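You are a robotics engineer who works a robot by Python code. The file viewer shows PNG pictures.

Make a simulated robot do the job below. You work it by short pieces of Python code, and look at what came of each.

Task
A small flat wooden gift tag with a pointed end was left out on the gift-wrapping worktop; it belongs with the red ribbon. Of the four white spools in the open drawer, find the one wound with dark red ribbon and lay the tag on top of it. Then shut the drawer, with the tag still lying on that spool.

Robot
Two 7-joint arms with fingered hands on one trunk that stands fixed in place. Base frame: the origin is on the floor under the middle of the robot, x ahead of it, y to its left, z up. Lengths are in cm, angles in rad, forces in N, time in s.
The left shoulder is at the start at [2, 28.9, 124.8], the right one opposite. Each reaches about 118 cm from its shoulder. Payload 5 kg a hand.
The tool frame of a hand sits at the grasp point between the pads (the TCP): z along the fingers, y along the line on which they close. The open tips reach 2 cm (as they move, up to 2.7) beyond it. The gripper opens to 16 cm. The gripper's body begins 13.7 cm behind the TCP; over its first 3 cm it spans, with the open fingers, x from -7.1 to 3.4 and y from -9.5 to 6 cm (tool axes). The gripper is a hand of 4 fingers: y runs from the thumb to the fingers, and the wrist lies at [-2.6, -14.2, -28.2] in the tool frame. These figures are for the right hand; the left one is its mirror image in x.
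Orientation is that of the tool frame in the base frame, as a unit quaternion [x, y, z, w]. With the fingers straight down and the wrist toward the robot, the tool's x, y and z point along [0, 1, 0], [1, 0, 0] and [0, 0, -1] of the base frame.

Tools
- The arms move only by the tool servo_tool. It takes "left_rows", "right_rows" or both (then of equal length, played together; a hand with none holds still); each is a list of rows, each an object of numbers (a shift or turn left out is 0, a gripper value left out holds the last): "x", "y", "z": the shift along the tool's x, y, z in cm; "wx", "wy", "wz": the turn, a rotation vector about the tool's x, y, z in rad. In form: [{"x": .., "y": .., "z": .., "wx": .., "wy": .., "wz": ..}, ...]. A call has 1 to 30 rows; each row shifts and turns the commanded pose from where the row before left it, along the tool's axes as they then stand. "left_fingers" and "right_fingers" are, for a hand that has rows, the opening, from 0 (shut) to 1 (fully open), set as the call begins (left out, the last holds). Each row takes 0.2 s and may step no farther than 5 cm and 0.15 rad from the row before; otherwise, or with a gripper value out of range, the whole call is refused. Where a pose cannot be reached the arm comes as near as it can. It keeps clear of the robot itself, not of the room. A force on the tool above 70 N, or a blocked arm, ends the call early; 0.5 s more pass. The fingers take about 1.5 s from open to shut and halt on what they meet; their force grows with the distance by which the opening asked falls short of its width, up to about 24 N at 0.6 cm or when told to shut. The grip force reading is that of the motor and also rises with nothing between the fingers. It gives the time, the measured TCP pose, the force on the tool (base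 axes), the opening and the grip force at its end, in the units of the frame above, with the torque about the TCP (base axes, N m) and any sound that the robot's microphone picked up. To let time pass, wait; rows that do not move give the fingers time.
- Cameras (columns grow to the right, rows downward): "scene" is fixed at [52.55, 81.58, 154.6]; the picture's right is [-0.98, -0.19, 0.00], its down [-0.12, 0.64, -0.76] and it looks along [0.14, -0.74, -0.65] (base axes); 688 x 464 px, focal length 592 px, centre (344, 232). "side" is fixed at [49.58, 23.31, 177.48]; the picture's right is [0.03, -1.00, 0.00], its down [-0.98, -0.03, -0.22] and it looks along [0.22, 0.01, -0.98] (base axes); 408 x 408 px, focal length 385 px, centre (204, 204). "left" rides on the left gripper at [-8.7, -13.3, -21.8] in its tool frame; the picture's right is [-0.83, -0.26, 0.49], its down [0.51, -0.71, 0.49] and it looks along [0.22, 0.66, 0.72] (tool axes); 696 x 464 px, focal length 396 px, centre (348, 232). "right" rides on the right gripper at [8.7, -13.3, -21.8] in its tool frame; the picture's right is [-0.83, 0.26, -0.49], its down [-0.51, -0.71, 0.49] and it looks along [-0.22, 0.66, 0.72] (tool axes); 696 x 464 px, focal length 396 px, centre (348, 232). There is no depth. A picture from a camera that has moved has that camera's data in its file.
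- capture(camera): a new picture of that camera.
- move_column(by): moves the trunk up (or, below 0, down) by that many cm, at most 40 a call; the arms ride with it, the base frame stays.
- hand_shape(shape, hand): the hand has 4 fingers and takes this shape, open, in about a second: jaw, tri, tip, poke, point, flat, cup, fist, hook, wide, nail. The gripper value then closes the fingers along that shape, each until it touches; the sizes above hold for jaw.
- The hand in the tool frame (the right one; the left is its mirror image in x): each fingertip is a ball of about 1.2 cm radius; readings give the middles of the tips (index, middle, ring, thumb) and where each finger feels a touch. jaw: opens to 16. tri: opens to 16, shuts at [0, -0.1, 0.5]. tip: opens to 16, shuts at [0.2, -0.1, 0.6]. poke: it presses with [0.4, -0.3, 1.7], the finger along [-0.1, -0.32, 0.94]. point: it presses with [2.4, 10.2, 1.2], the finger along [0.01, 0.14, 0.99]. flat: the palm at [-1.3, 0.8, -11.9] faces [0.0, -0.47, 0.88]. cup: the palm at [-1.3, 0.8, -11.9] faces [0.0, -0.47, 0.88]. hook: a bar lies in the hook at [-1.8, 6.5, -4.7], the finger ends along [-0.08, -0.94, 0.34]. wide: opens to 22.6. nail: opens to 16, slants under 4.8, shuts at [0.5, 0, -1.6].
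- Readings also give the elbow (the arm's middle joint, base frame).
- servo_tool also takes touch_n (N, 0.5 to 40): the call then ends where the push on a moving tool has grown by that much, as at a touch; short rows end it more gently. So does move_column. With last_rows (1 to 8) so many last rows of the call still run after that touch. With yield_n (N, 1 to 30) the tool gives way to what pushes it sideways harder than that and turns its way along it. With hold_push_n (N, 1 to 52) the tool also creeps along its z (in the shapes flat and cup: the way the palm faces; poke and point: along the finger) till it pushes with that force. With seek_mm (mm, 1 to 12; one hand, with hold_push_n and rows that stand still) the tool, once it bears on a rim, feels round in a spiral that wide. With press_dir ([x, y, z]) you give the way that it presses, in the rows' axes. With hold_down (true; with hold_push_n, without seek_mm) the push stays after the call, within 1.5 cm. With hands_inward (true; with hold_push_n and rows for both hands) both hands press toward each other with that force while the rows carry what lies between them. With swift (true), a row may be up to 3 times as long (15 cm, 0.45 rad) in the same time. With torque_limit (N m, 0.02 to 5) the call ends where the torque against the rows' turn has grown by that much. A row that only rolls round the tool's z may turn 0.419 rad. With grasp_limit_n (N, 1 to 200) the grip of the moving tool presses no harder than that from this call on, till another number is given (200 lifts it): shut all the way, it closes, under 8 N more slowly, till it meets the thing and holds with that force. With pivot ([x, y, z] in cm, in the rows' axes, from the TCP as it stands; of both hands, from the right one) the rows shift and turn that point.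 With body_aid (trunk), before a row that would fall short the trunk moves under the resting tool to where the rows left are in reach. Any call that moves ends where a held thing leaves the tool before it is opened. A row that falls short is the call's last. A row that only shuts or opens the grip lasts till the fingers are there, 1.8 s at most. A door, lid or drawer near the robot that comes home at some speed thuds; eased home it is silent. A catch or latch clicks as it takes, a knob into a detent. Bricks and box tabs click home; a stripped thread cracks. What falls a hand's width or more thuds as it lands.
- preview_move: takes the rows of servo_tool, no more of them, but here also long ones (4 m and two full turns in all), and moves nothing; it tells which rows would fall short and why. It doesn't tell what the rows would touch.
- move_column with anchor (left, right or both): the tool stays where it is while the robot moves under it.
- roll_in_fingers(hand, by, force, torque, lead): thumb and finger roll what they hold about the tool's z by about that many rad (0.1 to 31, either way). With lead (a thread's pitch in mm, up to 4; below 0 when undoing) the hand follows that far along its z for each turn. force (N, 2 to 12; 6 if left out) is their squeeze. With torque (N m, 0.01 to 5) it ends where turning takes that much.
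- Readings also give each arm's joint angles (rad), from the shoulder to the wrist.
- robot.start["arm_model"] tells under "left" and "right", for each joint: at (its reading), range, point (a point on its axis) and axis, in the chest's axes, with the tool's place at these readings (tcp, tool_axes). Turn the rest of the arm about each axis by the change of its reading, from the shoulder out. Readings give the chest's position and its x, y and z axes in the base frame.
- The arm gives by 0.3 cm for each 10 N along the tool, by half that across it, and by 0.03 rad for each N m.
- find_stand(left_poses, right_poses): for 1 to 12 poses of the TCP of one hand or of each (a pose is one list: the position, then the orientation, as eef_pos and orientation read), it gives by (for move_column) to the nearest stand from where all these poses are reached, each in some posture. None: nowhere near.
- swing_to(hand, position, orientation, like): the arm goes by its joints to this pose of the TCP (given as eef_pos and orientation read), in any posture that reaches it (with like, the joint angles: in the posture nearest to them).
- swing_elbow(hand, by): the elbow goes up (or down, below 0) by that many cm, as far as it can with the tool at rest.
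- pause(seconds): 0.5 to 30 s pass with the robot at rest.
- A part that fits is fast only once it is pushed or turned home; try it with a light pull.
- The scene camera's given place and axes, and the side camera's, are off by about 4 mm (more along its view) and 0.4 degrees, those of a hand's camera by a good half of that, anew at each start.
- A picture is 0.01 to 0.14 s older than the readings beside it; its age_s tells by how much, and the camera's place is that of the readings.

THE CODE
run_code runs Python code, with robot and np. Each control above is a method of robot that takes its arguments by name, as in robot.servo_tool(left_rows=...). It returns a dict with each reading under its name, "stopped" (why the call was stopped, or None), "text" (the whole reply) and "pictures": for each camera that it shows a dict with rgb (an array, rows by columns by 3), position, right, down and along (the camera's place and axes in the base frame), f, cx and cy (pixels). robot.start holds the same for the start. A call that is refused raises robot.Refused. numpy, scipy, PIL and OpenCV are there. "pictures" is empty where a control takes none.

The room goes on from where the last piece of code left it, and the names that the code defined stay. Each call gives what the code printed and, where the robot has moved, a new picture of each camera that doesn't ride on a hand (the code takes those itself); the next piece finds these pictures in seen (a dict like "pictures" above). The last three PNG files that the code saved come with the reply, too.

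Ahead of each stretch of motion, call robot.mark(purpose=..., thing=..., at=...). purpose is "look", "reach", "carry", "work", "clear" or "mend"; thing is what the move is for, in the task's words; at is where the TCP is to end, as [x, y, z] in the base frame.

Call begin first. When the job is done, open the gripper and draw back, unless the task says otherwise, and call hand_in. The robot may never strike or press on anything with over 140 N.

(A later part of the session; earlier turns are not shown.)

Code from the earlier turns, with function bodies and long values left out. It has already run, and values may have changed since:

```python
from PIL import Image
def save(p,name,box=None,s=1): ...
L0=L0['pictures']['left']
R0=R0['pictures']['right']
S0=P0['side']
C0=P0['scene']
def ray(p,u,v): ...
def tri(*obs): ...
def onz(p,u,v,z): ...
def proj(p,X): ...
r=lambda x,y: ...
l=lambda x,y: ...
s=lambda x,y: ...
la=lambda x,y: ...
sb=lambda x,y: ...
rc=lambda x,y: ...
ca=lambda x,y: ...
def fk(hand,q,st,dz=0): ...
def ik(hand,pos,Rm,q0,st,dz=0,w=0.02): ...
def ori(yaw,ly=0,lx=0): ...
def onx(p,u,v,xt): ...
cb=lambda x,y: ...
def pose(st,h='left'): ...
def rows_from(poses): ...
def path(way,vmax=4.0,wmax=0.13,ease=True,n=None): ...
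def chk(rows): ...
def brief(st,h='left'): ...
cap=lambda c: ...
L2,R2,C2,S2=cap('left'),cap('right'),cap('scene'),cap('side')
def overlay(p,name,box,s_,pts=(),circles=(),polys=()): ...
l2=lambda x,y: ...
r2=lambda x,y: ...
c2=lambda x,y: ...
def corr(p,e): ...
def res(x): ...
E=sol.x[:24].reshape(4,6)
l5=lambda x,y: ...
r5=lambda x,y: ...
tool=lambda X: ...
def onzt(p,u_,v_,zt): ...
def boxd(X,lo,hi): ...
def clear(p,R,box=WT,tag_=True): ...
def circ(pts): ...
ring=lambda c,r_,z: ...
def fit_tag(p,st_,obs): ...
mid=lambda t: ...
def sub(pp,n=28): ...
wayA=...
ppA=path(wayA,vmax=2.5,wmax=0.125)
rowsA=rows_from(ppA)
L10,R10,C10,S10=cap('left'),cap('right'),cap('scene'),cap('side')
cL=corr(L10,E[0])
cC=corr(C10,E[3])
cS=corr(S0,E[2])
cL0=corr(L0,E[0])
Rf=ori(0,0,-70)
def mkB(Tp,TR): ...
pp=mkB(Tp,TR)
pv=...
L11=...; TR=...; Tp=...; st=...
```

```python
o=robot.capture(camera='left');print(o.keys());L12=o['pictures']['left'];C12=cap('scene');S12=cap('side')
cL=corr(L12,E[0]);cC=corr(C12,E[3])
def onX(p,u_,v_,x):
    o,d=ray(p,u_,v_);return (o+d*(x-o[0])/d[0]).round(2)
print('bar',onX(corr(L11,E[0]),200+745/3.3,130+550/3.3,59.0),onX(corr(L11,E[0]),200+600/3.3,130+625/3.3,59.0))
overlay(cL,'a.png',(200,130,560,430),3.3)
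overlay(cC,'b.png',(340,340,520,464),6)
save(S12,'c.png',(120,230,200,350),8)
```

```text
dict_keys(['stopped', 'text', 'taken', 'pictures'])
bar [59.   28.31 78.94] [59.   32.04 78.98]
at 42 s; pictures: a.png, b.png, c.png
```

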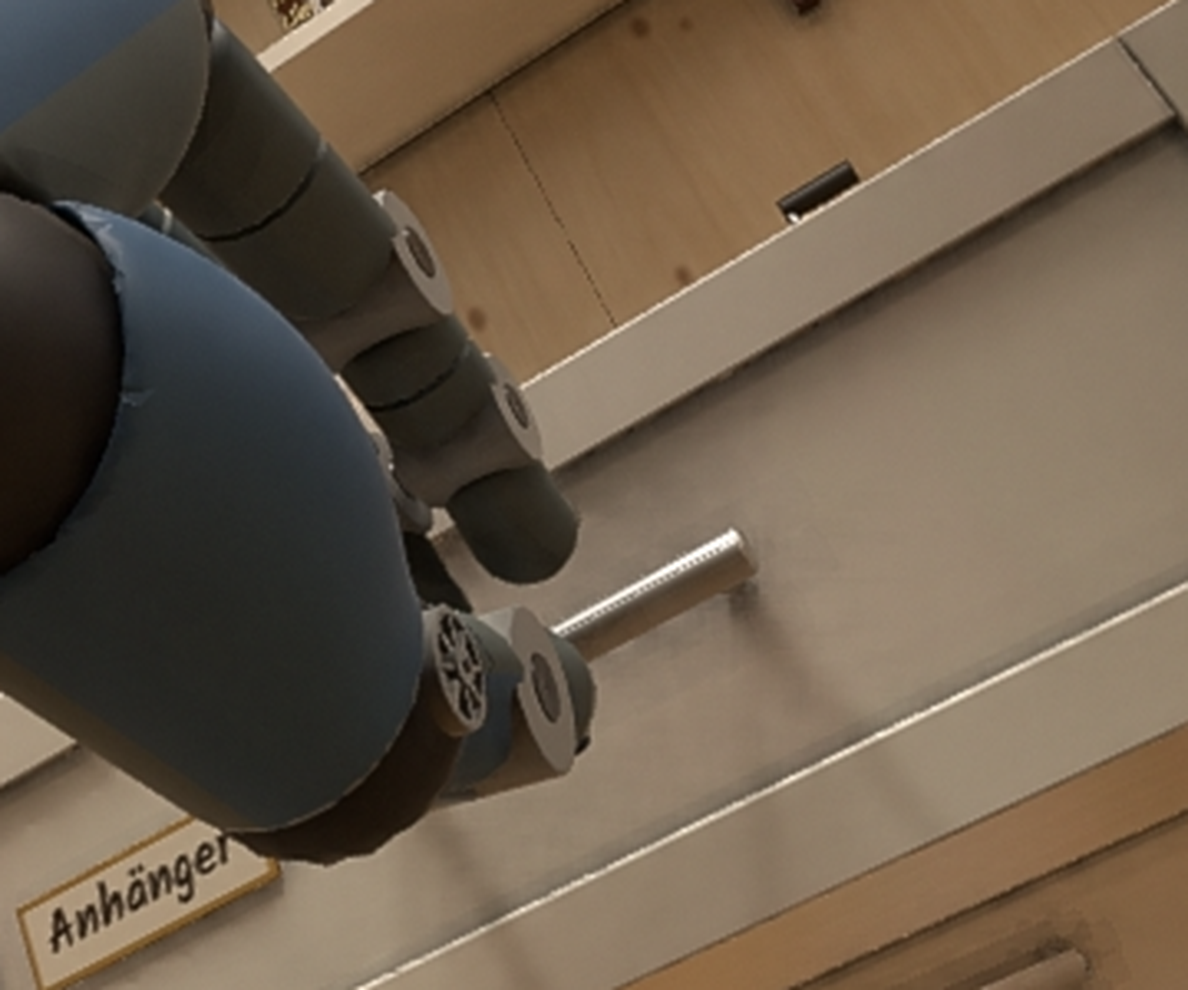

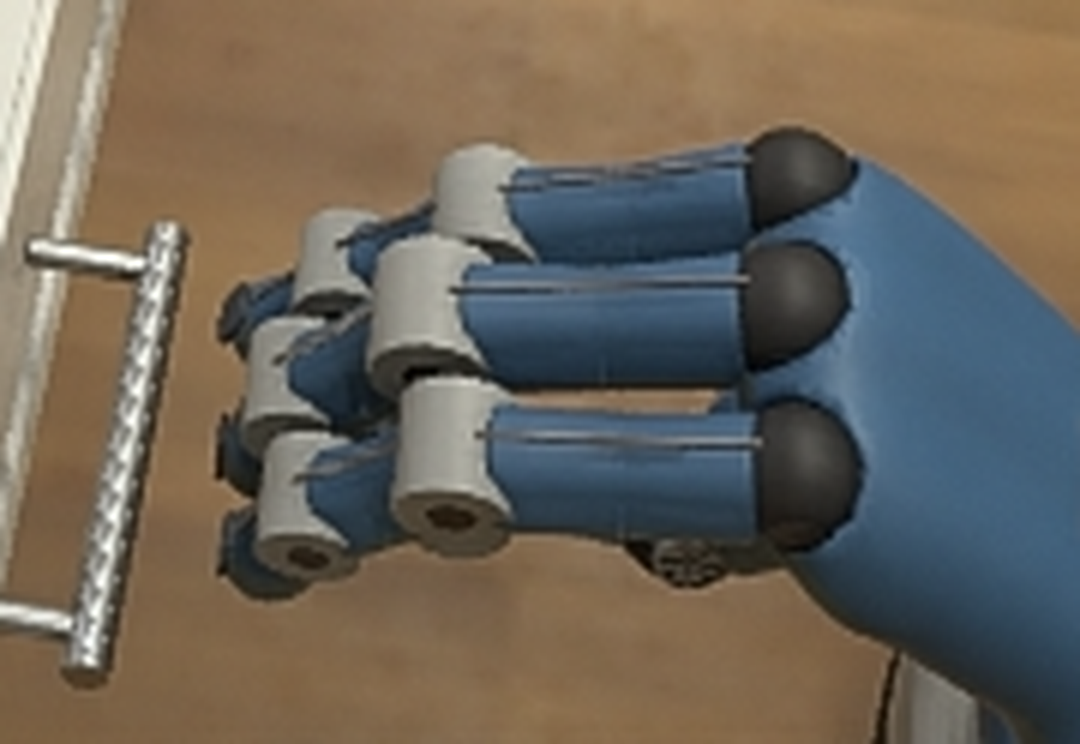

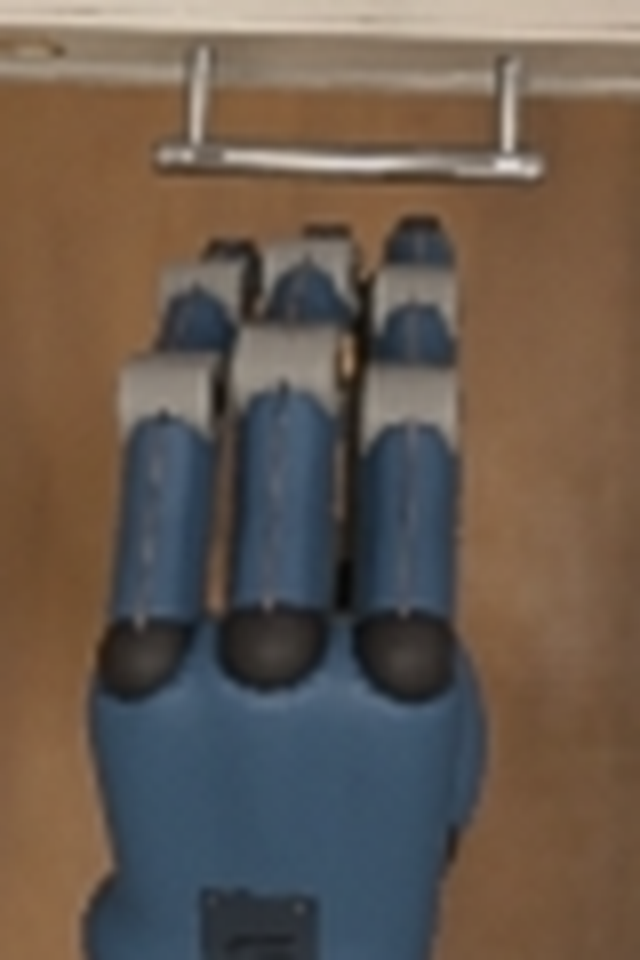

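```python
cS=corr(S12,E[2])
cb=lambda x,y:(cC,340+x/6,340+y/6);sc=lambda x,y:(cS,120+x/8,230+y/8)
for k,o in dict(midPIPtop=(cb(453,288),sc(284,385)),midDIPtop=(cb(282,360),sc(308,262)),ringPIPtop=(cb(480,435),sc(164,415)),idxPIPtop=(cb(503,187),sc(410,418))).items():
    X,e=tri(*o);print(k,X,(X-Tp).round(2),e)
```

```text
midPIPtop [51.86 34.88 88.26] [-2.76  1.88  8.3 ] [0.11, 0.11]
midDIPtop [55.53 34.86 84.42] [0.91 1.86 4.46] [0.05, 0.05]
ringPIPtop [50.93 38.28 88.04] [-3.69  5.28  8.08] [0.1, 0.1]
idxPIPtop [51.04 31.32 87.37] [-3.58 -1.68  7.41] [0.09, 0.09]
at 42 s; pictures: none, as the robot has not moved
```

```python
Tp,TR=pose(st)
steps=[0.6,0.7,0.6,0.5,0.5,0.6,0.8,1.0,1.2]+[1.4]*13+[1.2,1.0,0.8,0.6,0.45]
xs=Tp[0]+np.cumsum(steps);print(len(xs),xs[-1])
zs=np.interp(xs,[Tp[0],56.3],[Tp[2],79.6])
pp=[(Tp,TR)]+[(np.array([x,33.0,z]),Rf) for x,z in zip(xs,zs)]
robot.mark(purpose="work",thing="drawer",at=[87.5,33.0,79.6])
st=robot.servo_tool(left_rows=rows_from(pp))
print(st['text'])
L13,C13,R13=cap('left'),cap('scene'),cap('right')
save(L13,'a.png',s=1.5);save(C13,'b.png',(90,250,400,464),3.5)
```

```text
27 83.36999999999999
t: 47.8
left_eef_pos: [83.46, 33.04, 79.41]
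left_orientation: [0.579, 0.579, 0.407, 0.404]
left_contact_force: [-2.7, 0.9, 1.1]
left_torque: [-0.04, -0.03, -0.05]
left_grip_width: 0.01
left_finger_force: 23.8
left_shape: jaw
left_fingertips: [[-1.16, 0.9, 0.62], [1.87, 0.37, 0.41], [4.84, 0.9, 0.09], [-0.05, -0.81, 0.3]]
left_joint angles: [1.192, 0.672, 0.911, 1.426, -0.923, 1.487, -0.557]
left_elbow: [35.22, 54.56, 109.29]
right_eef_pos: [73.68, -1.8, 114.59]
right_orientation: [0.708, 0.707, -0.001, 0.001]
right_contact_force: [0.4, -0.3, 0.2]
right_torque: [-0.03, 0.0, 0.03]
right_grip_width: 15.96
right_finger_force: 0.1
right_shape: jaw
right_fingertips: [[1.1, 9.17, 0.5], [-1.93, 9.18, 0.66], [-4.75, 9.31, -0.01], [0.01, -9.3, 0.34]]
right_joint angles: [2.365, 0.234, 0.92, 1.63, 1.698, 0.951, -1.833]
right_elbow: [34.38, -36.69, 154.98]
left joints allow a turn about the tool's z of: [3.316, -4.887]
trunk travel left (down, up): [-25.0, 44.0]
chest position: [0.92, 0.21, 124.66]
chest axes: [[1.0, 0.0, -0.0078], [0.0, 1.0, -0.0019], [0.0078, 0.0019, 1.0]]
at 48 s; pictures: scene, side, a.png, b.png
```

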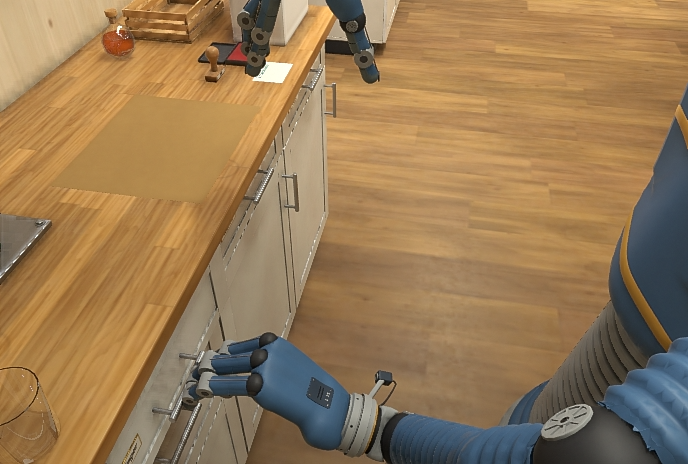

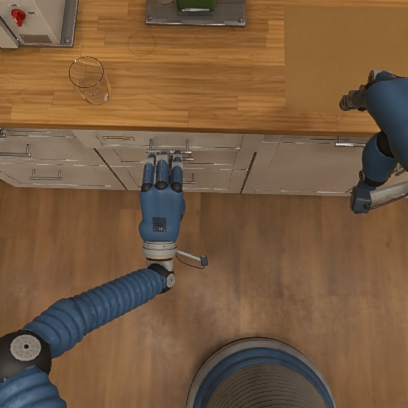

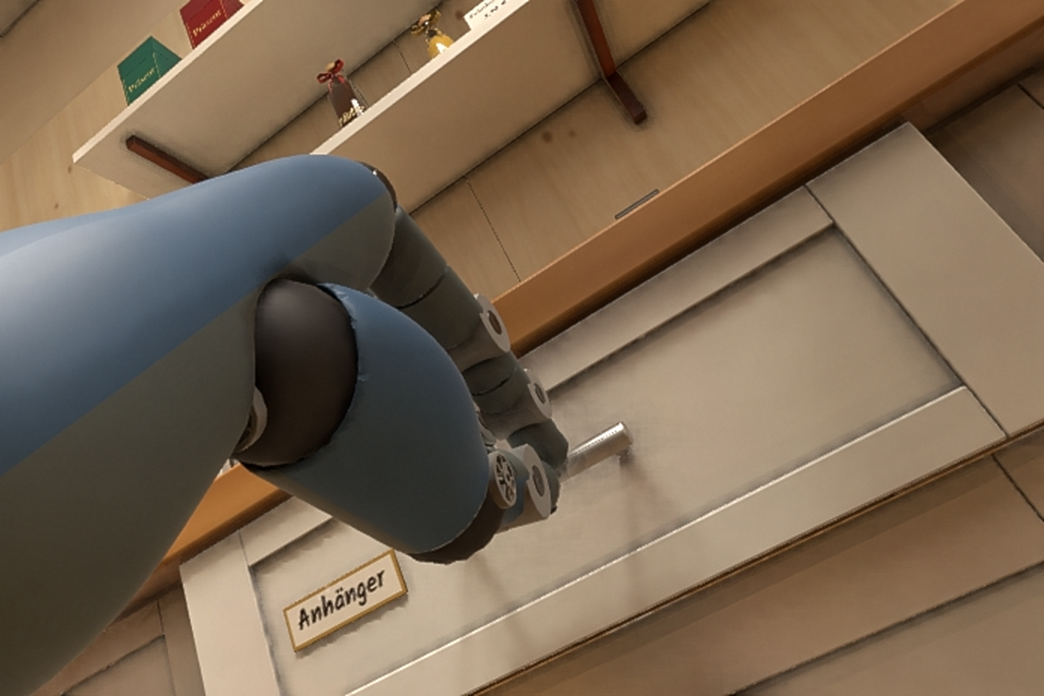

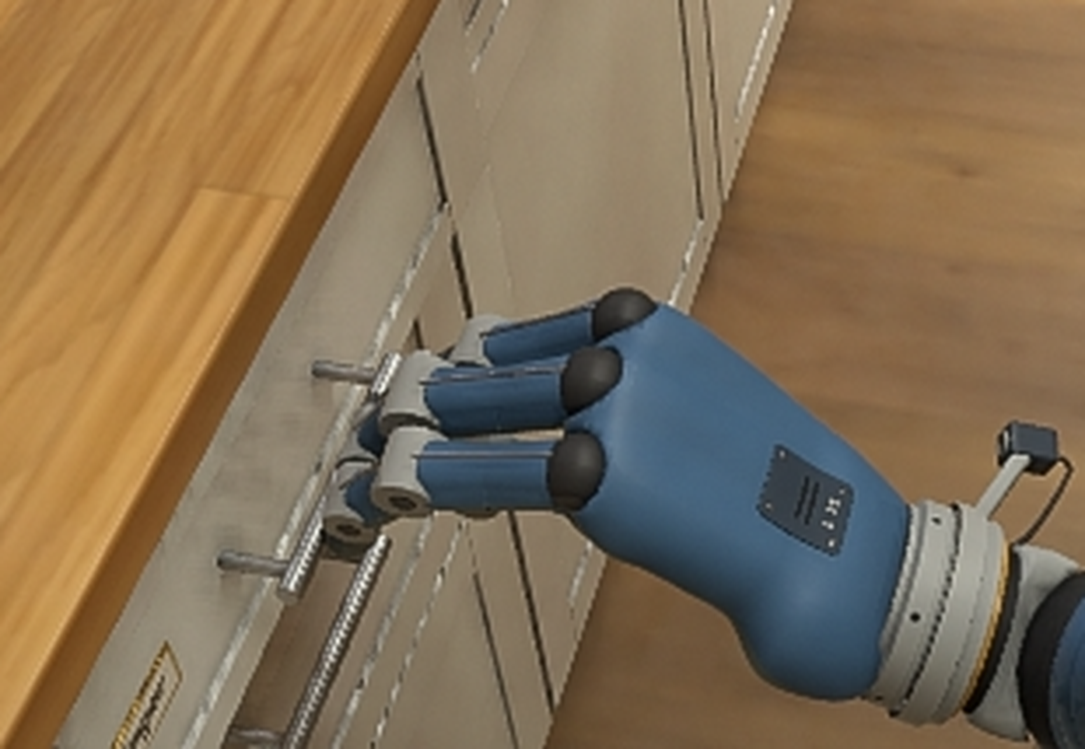

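```python
Tp,TR=pose(st)
print('bar x now',onz(corr(C13,E[3]),90+288/3.5,250+595/3.5,79.0))
steps=[0.3,0.45,0.45,0.45,0.45,0.4,0.35,0.3]+[0.2]*9
pp=[(Tp,TR)]+[(Tp+[x,0,0],TR) for x in np.cumsum(steps)]
st=robot.servo_tool(left_rows=rows_from(pp),touch_n=10)
print(st['text'])
L14,C14,R14,S14=cap('left'),cap('scene'),cap('right'),cap('side')
save(L14,'a.png',s=1.5);save(C14,'b.png',(90,250,400,464),3.5);save(R14,'c.png',(0,180,360,464),3)
```

```text
bar x now [85.56 40.46 79.  ]
t: 51.1
left_eef_pos: [86.92, 33.08, 79.59]
left_orientation: [0.579, 0.58, 0.408, 0.403]
left_contact_force: [-5.4, -1.0, 2.8]
left_torque: [-0.05, -0.01, 0.04]
left_grip_width: 0.01
left_finger_force: 24.4
left_shape: jaw
left_fingertips: [[-1.16, 0.9, 0.62], [1.9, 0.31, 0.25], [4.84, 0.9, 0.09], [-0.05, -0.81, 0.3]]
left_touch: [-, [1.13, -0.04, 1.02], -, -]
left_joint angles: [1.185, 0.632, 0.939, 1.323, -0.911, 1.426, -0.52]
left_elbow: [36.36, 53.01, 108.64]
right_eef_pos: [73.73, -1.82, 114.55]
right_orientation: [0.708, 0.707, -0.002, 0.0]
right_contact_force: [-0.5, -0.9, -0.2]
right_torque: [0.05, -0.01, 0.01]
right_grip_width: 15.96
right_finger_force: 0.1
right_shape: jaw
right_fingertips: [[1.1, 9.17, 0.5], [-1.93, 9.18, 0.66], [-4.75, 9.31, -0.01], [0.01, -9.3, 0.34]]
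right_joint angles: [2.361, 0.232, 0.918, 1.632, 1.695, 0.948, -1.829]
right_elbow: [34.44, -36.54, 154.94]
left joints allow a turn about the tool's z of: [3.491, -5.236]
trunk travel left (down, up): [-25.2, 43.8]
chest position: [1.0, 0.23, 124.89]
chest axes: [[1.0, -0.0003, -0.0077], [0.0003, 1.0, -0.0018], [0.0077, 0.0018, 1.0]]
heard: thud
stopped in row 14 (left hand): the force on the tool changed by as much as was asked; the commanded pose now lies on the row's line, as far along as the tool got
at 51 s; pictures: scene, side, a.png, b.png, c.png
```

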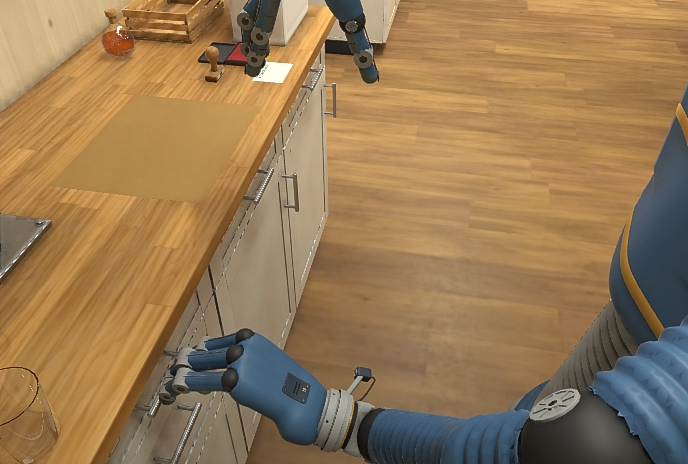

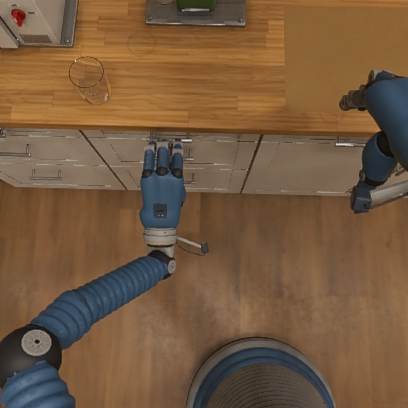

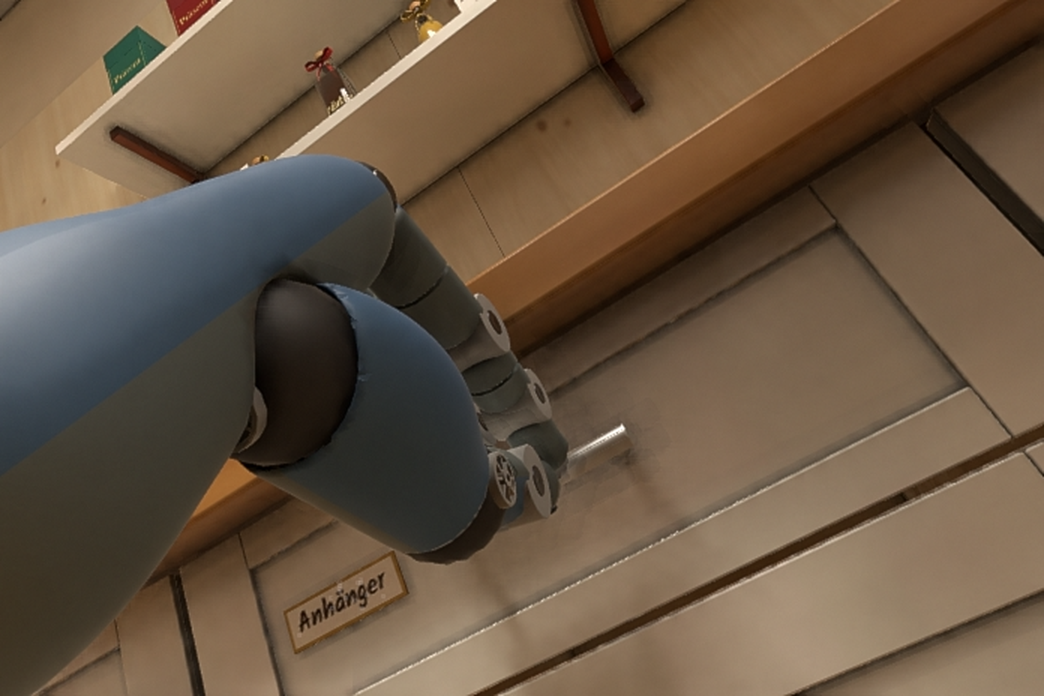

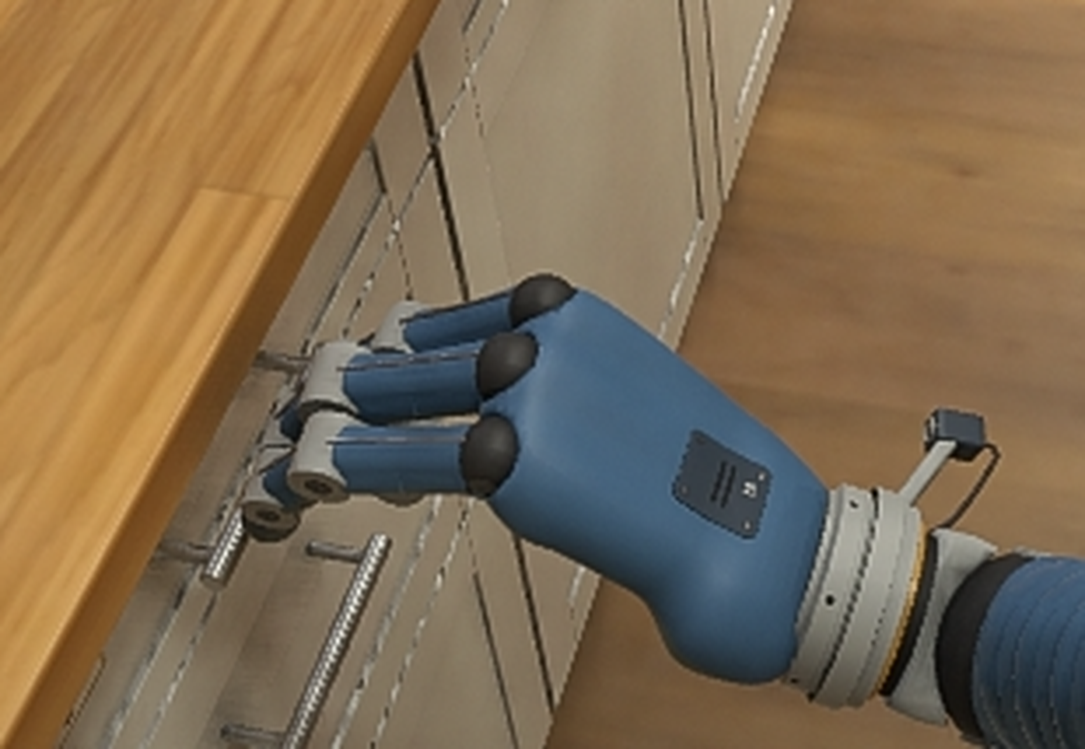

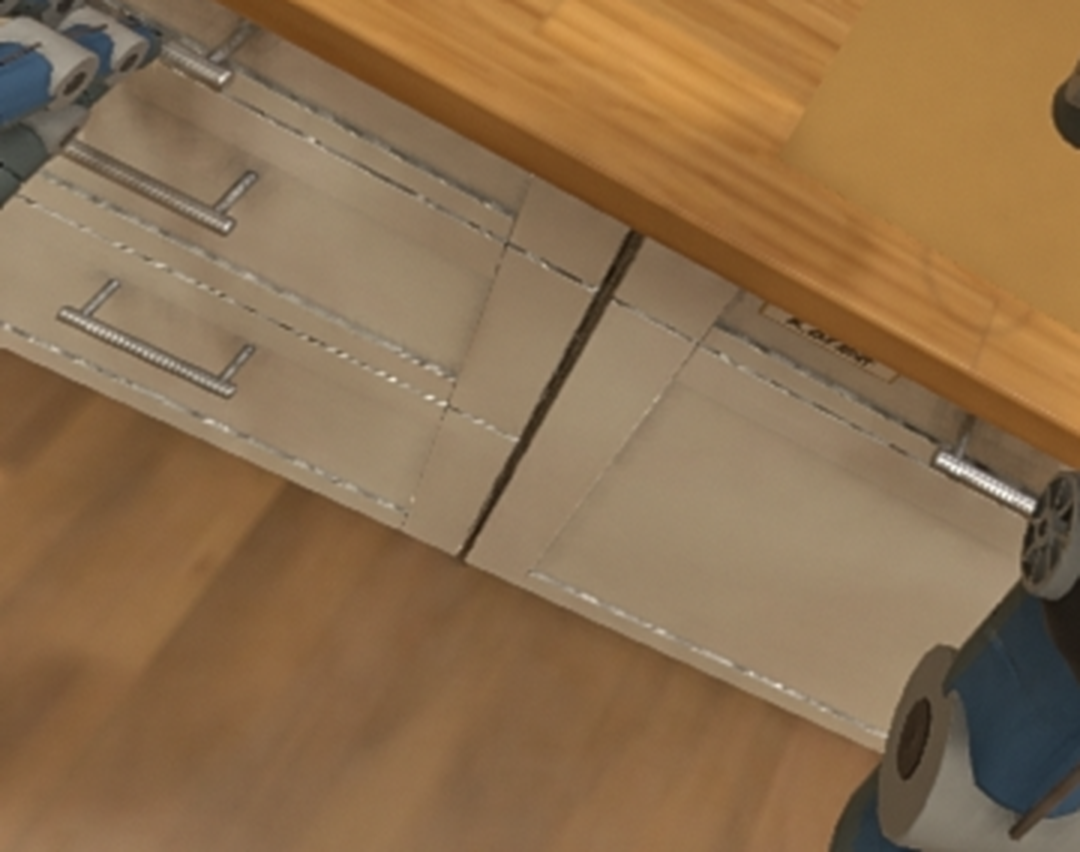

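```python
Tp,TR=pose(st)
pp=[(Tp,TR)]+[(Tp+np.array([-dx,0,dz]),TR) for dx,dz in [(1.5,0),(4,0),(7,0.2),(10,0.7),(13,1.5),(15.5,2.4),(17.2,3.1),(18,3.5)]]
robot.mark(purpose="clear",thing="drawer",at=[68.9,33.1,83.1])
st=robot.servo_tool(left_rows=rows_from(pp),left_fingers=1)
print(st['text'])
L15,C15,R15,S15=cap('left'),cap('scene'),cap('right'),cap('side')
save(L15,'a.png',s=1.5);save(R15,'c.png',(0,130,360,420),3)
cR=corr(R15,E[1]);cC=corr(C15,E[3])
print('bar ends',onz(cC,90+213/3.5,250+580/3.5,79.0),onz(cR,225/3,180+78/3,79.0),'neighbour',onz(cR,940/3,180+458/3,79.0))
d=np.abs(np.asarray(C15['rgb'],float)-np.asarray(C0['rgb'],float)).mean(2);d2=np.abs(np.asarray(S15['rgb'],float)-np.asarray(S0['rgb'],float)).mean(2)
im=np.zeros((464,688+408));im[:,:688]=d;im[:408,688:]=d2
Image.fromarray(np.clip(im*4,0,255).astype(np.uint8)).save('b.png')
```

```text
t: 53.2
left_eef_pos: [69.03, 33.14, 83.01]
left_orientation: [0.58, 0.58, 0.407, 0.403]
left_contact_force: [0.5, -0.5, -0.5]
left_torque: [0.0, 0.02, 0.04]
left_grip_width: 15.12
left_finger_force: 0.1
left_shape: jaw
left_fingertips: [[-0.98, 8.94, 0.57], [1.86, 9.22, 0.6], [4.84, 9.32, 0.05], [0.04, -9.24, 0.39]]
left_joint angles: [1.204, 0.859, 0.833, 1.841, -1.04, 1.686, -0.745]
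left_elbow: [30.1, 61.17, 112.0]
right_eef_pos: [73.68, -1.77, 114.59]
right_orientation: [0.707, 0.707, -0.002, 0.0]
right_contact_force: [0.6, 0.5, -0.1]
right_torque: [-0.03, 0.01, 0.01]
right_grip_width: 15.96
right_finger_force: 0.1
right_shape: jaw
right_fingertips: [[1.1, 9.17, 0.5], [-1.93, 9.18, 0.66], [-4.75, 9.31, -0.01], [0.01, -9.3, 0.34]]
right_joint angles: [2.361, 0.234, 0.918, 1.63, 1.696, 0.948, -1.833]
right_elbow: [34.64, -36.72, 154.93]
left joints allow a turn about the tool's z of: [3.491, -6.283]
trunk travel left (down, up): [-25.2, 43.8]
chest position: [0.97, 0.25, 124.79]
chest axes: [[1.0, 0.0, -0.0072], [0.0, 1.0, -0.0022], [0.0072, 0.0022, 1.0]]
bar ends [88.87 40.4  79.  ] [89.21 28.65 79.  ] neighbour [ 89.41 -10.75  79.  ]
at 55 s; pictures: scene, side, a.png, c.png, b.png
```

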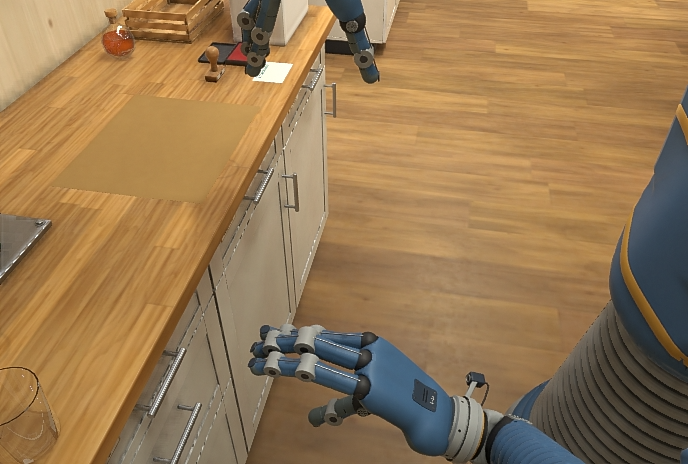

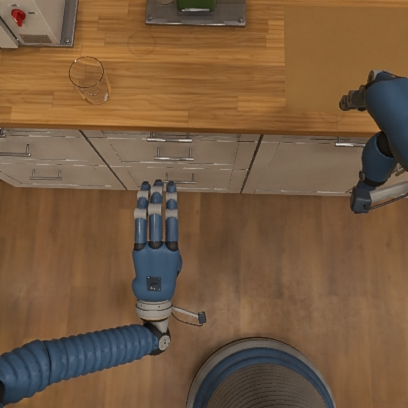

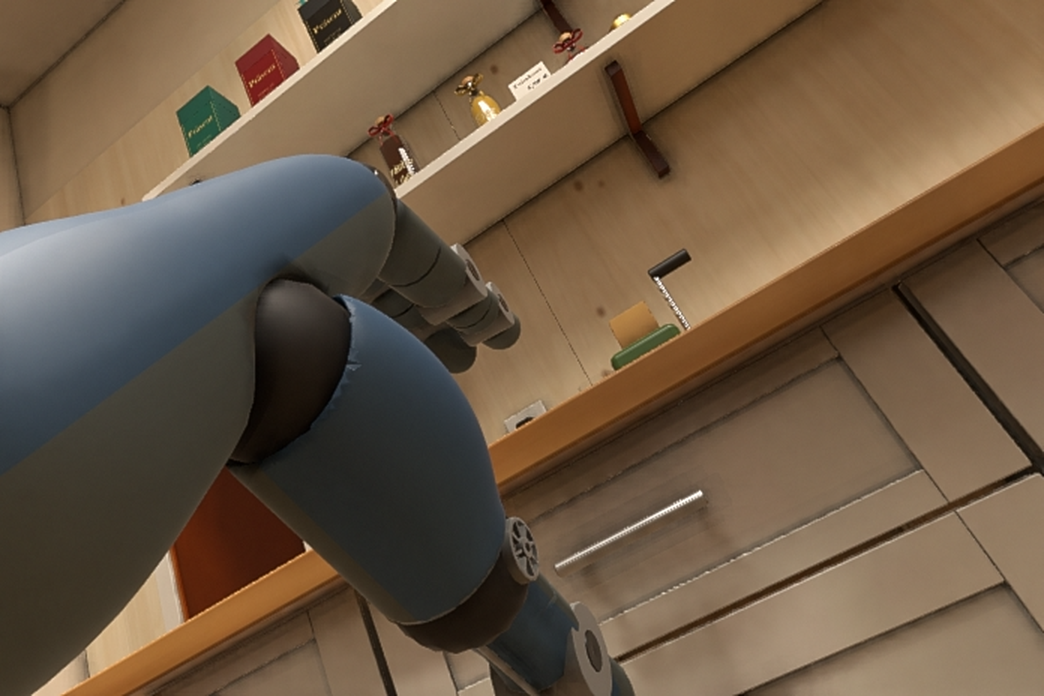

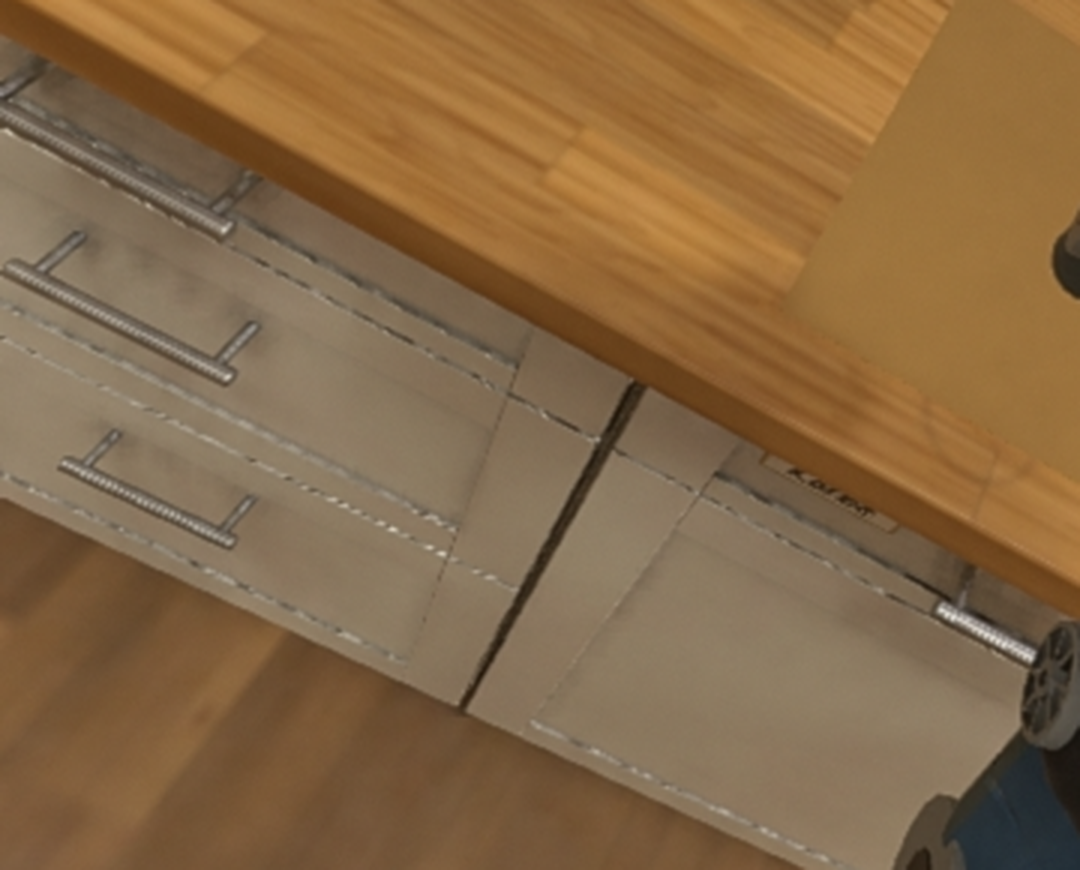

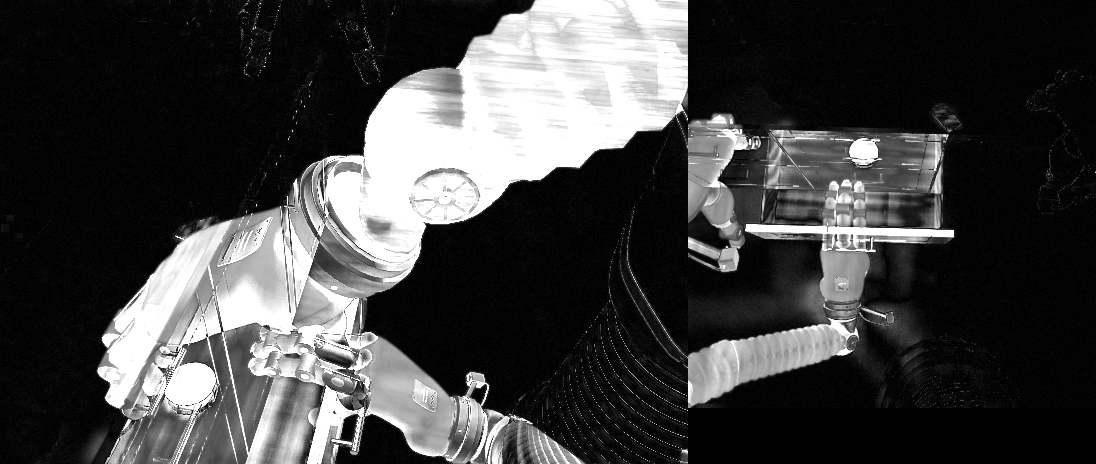

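Request:
hand_in()

```text
Handed in.
```

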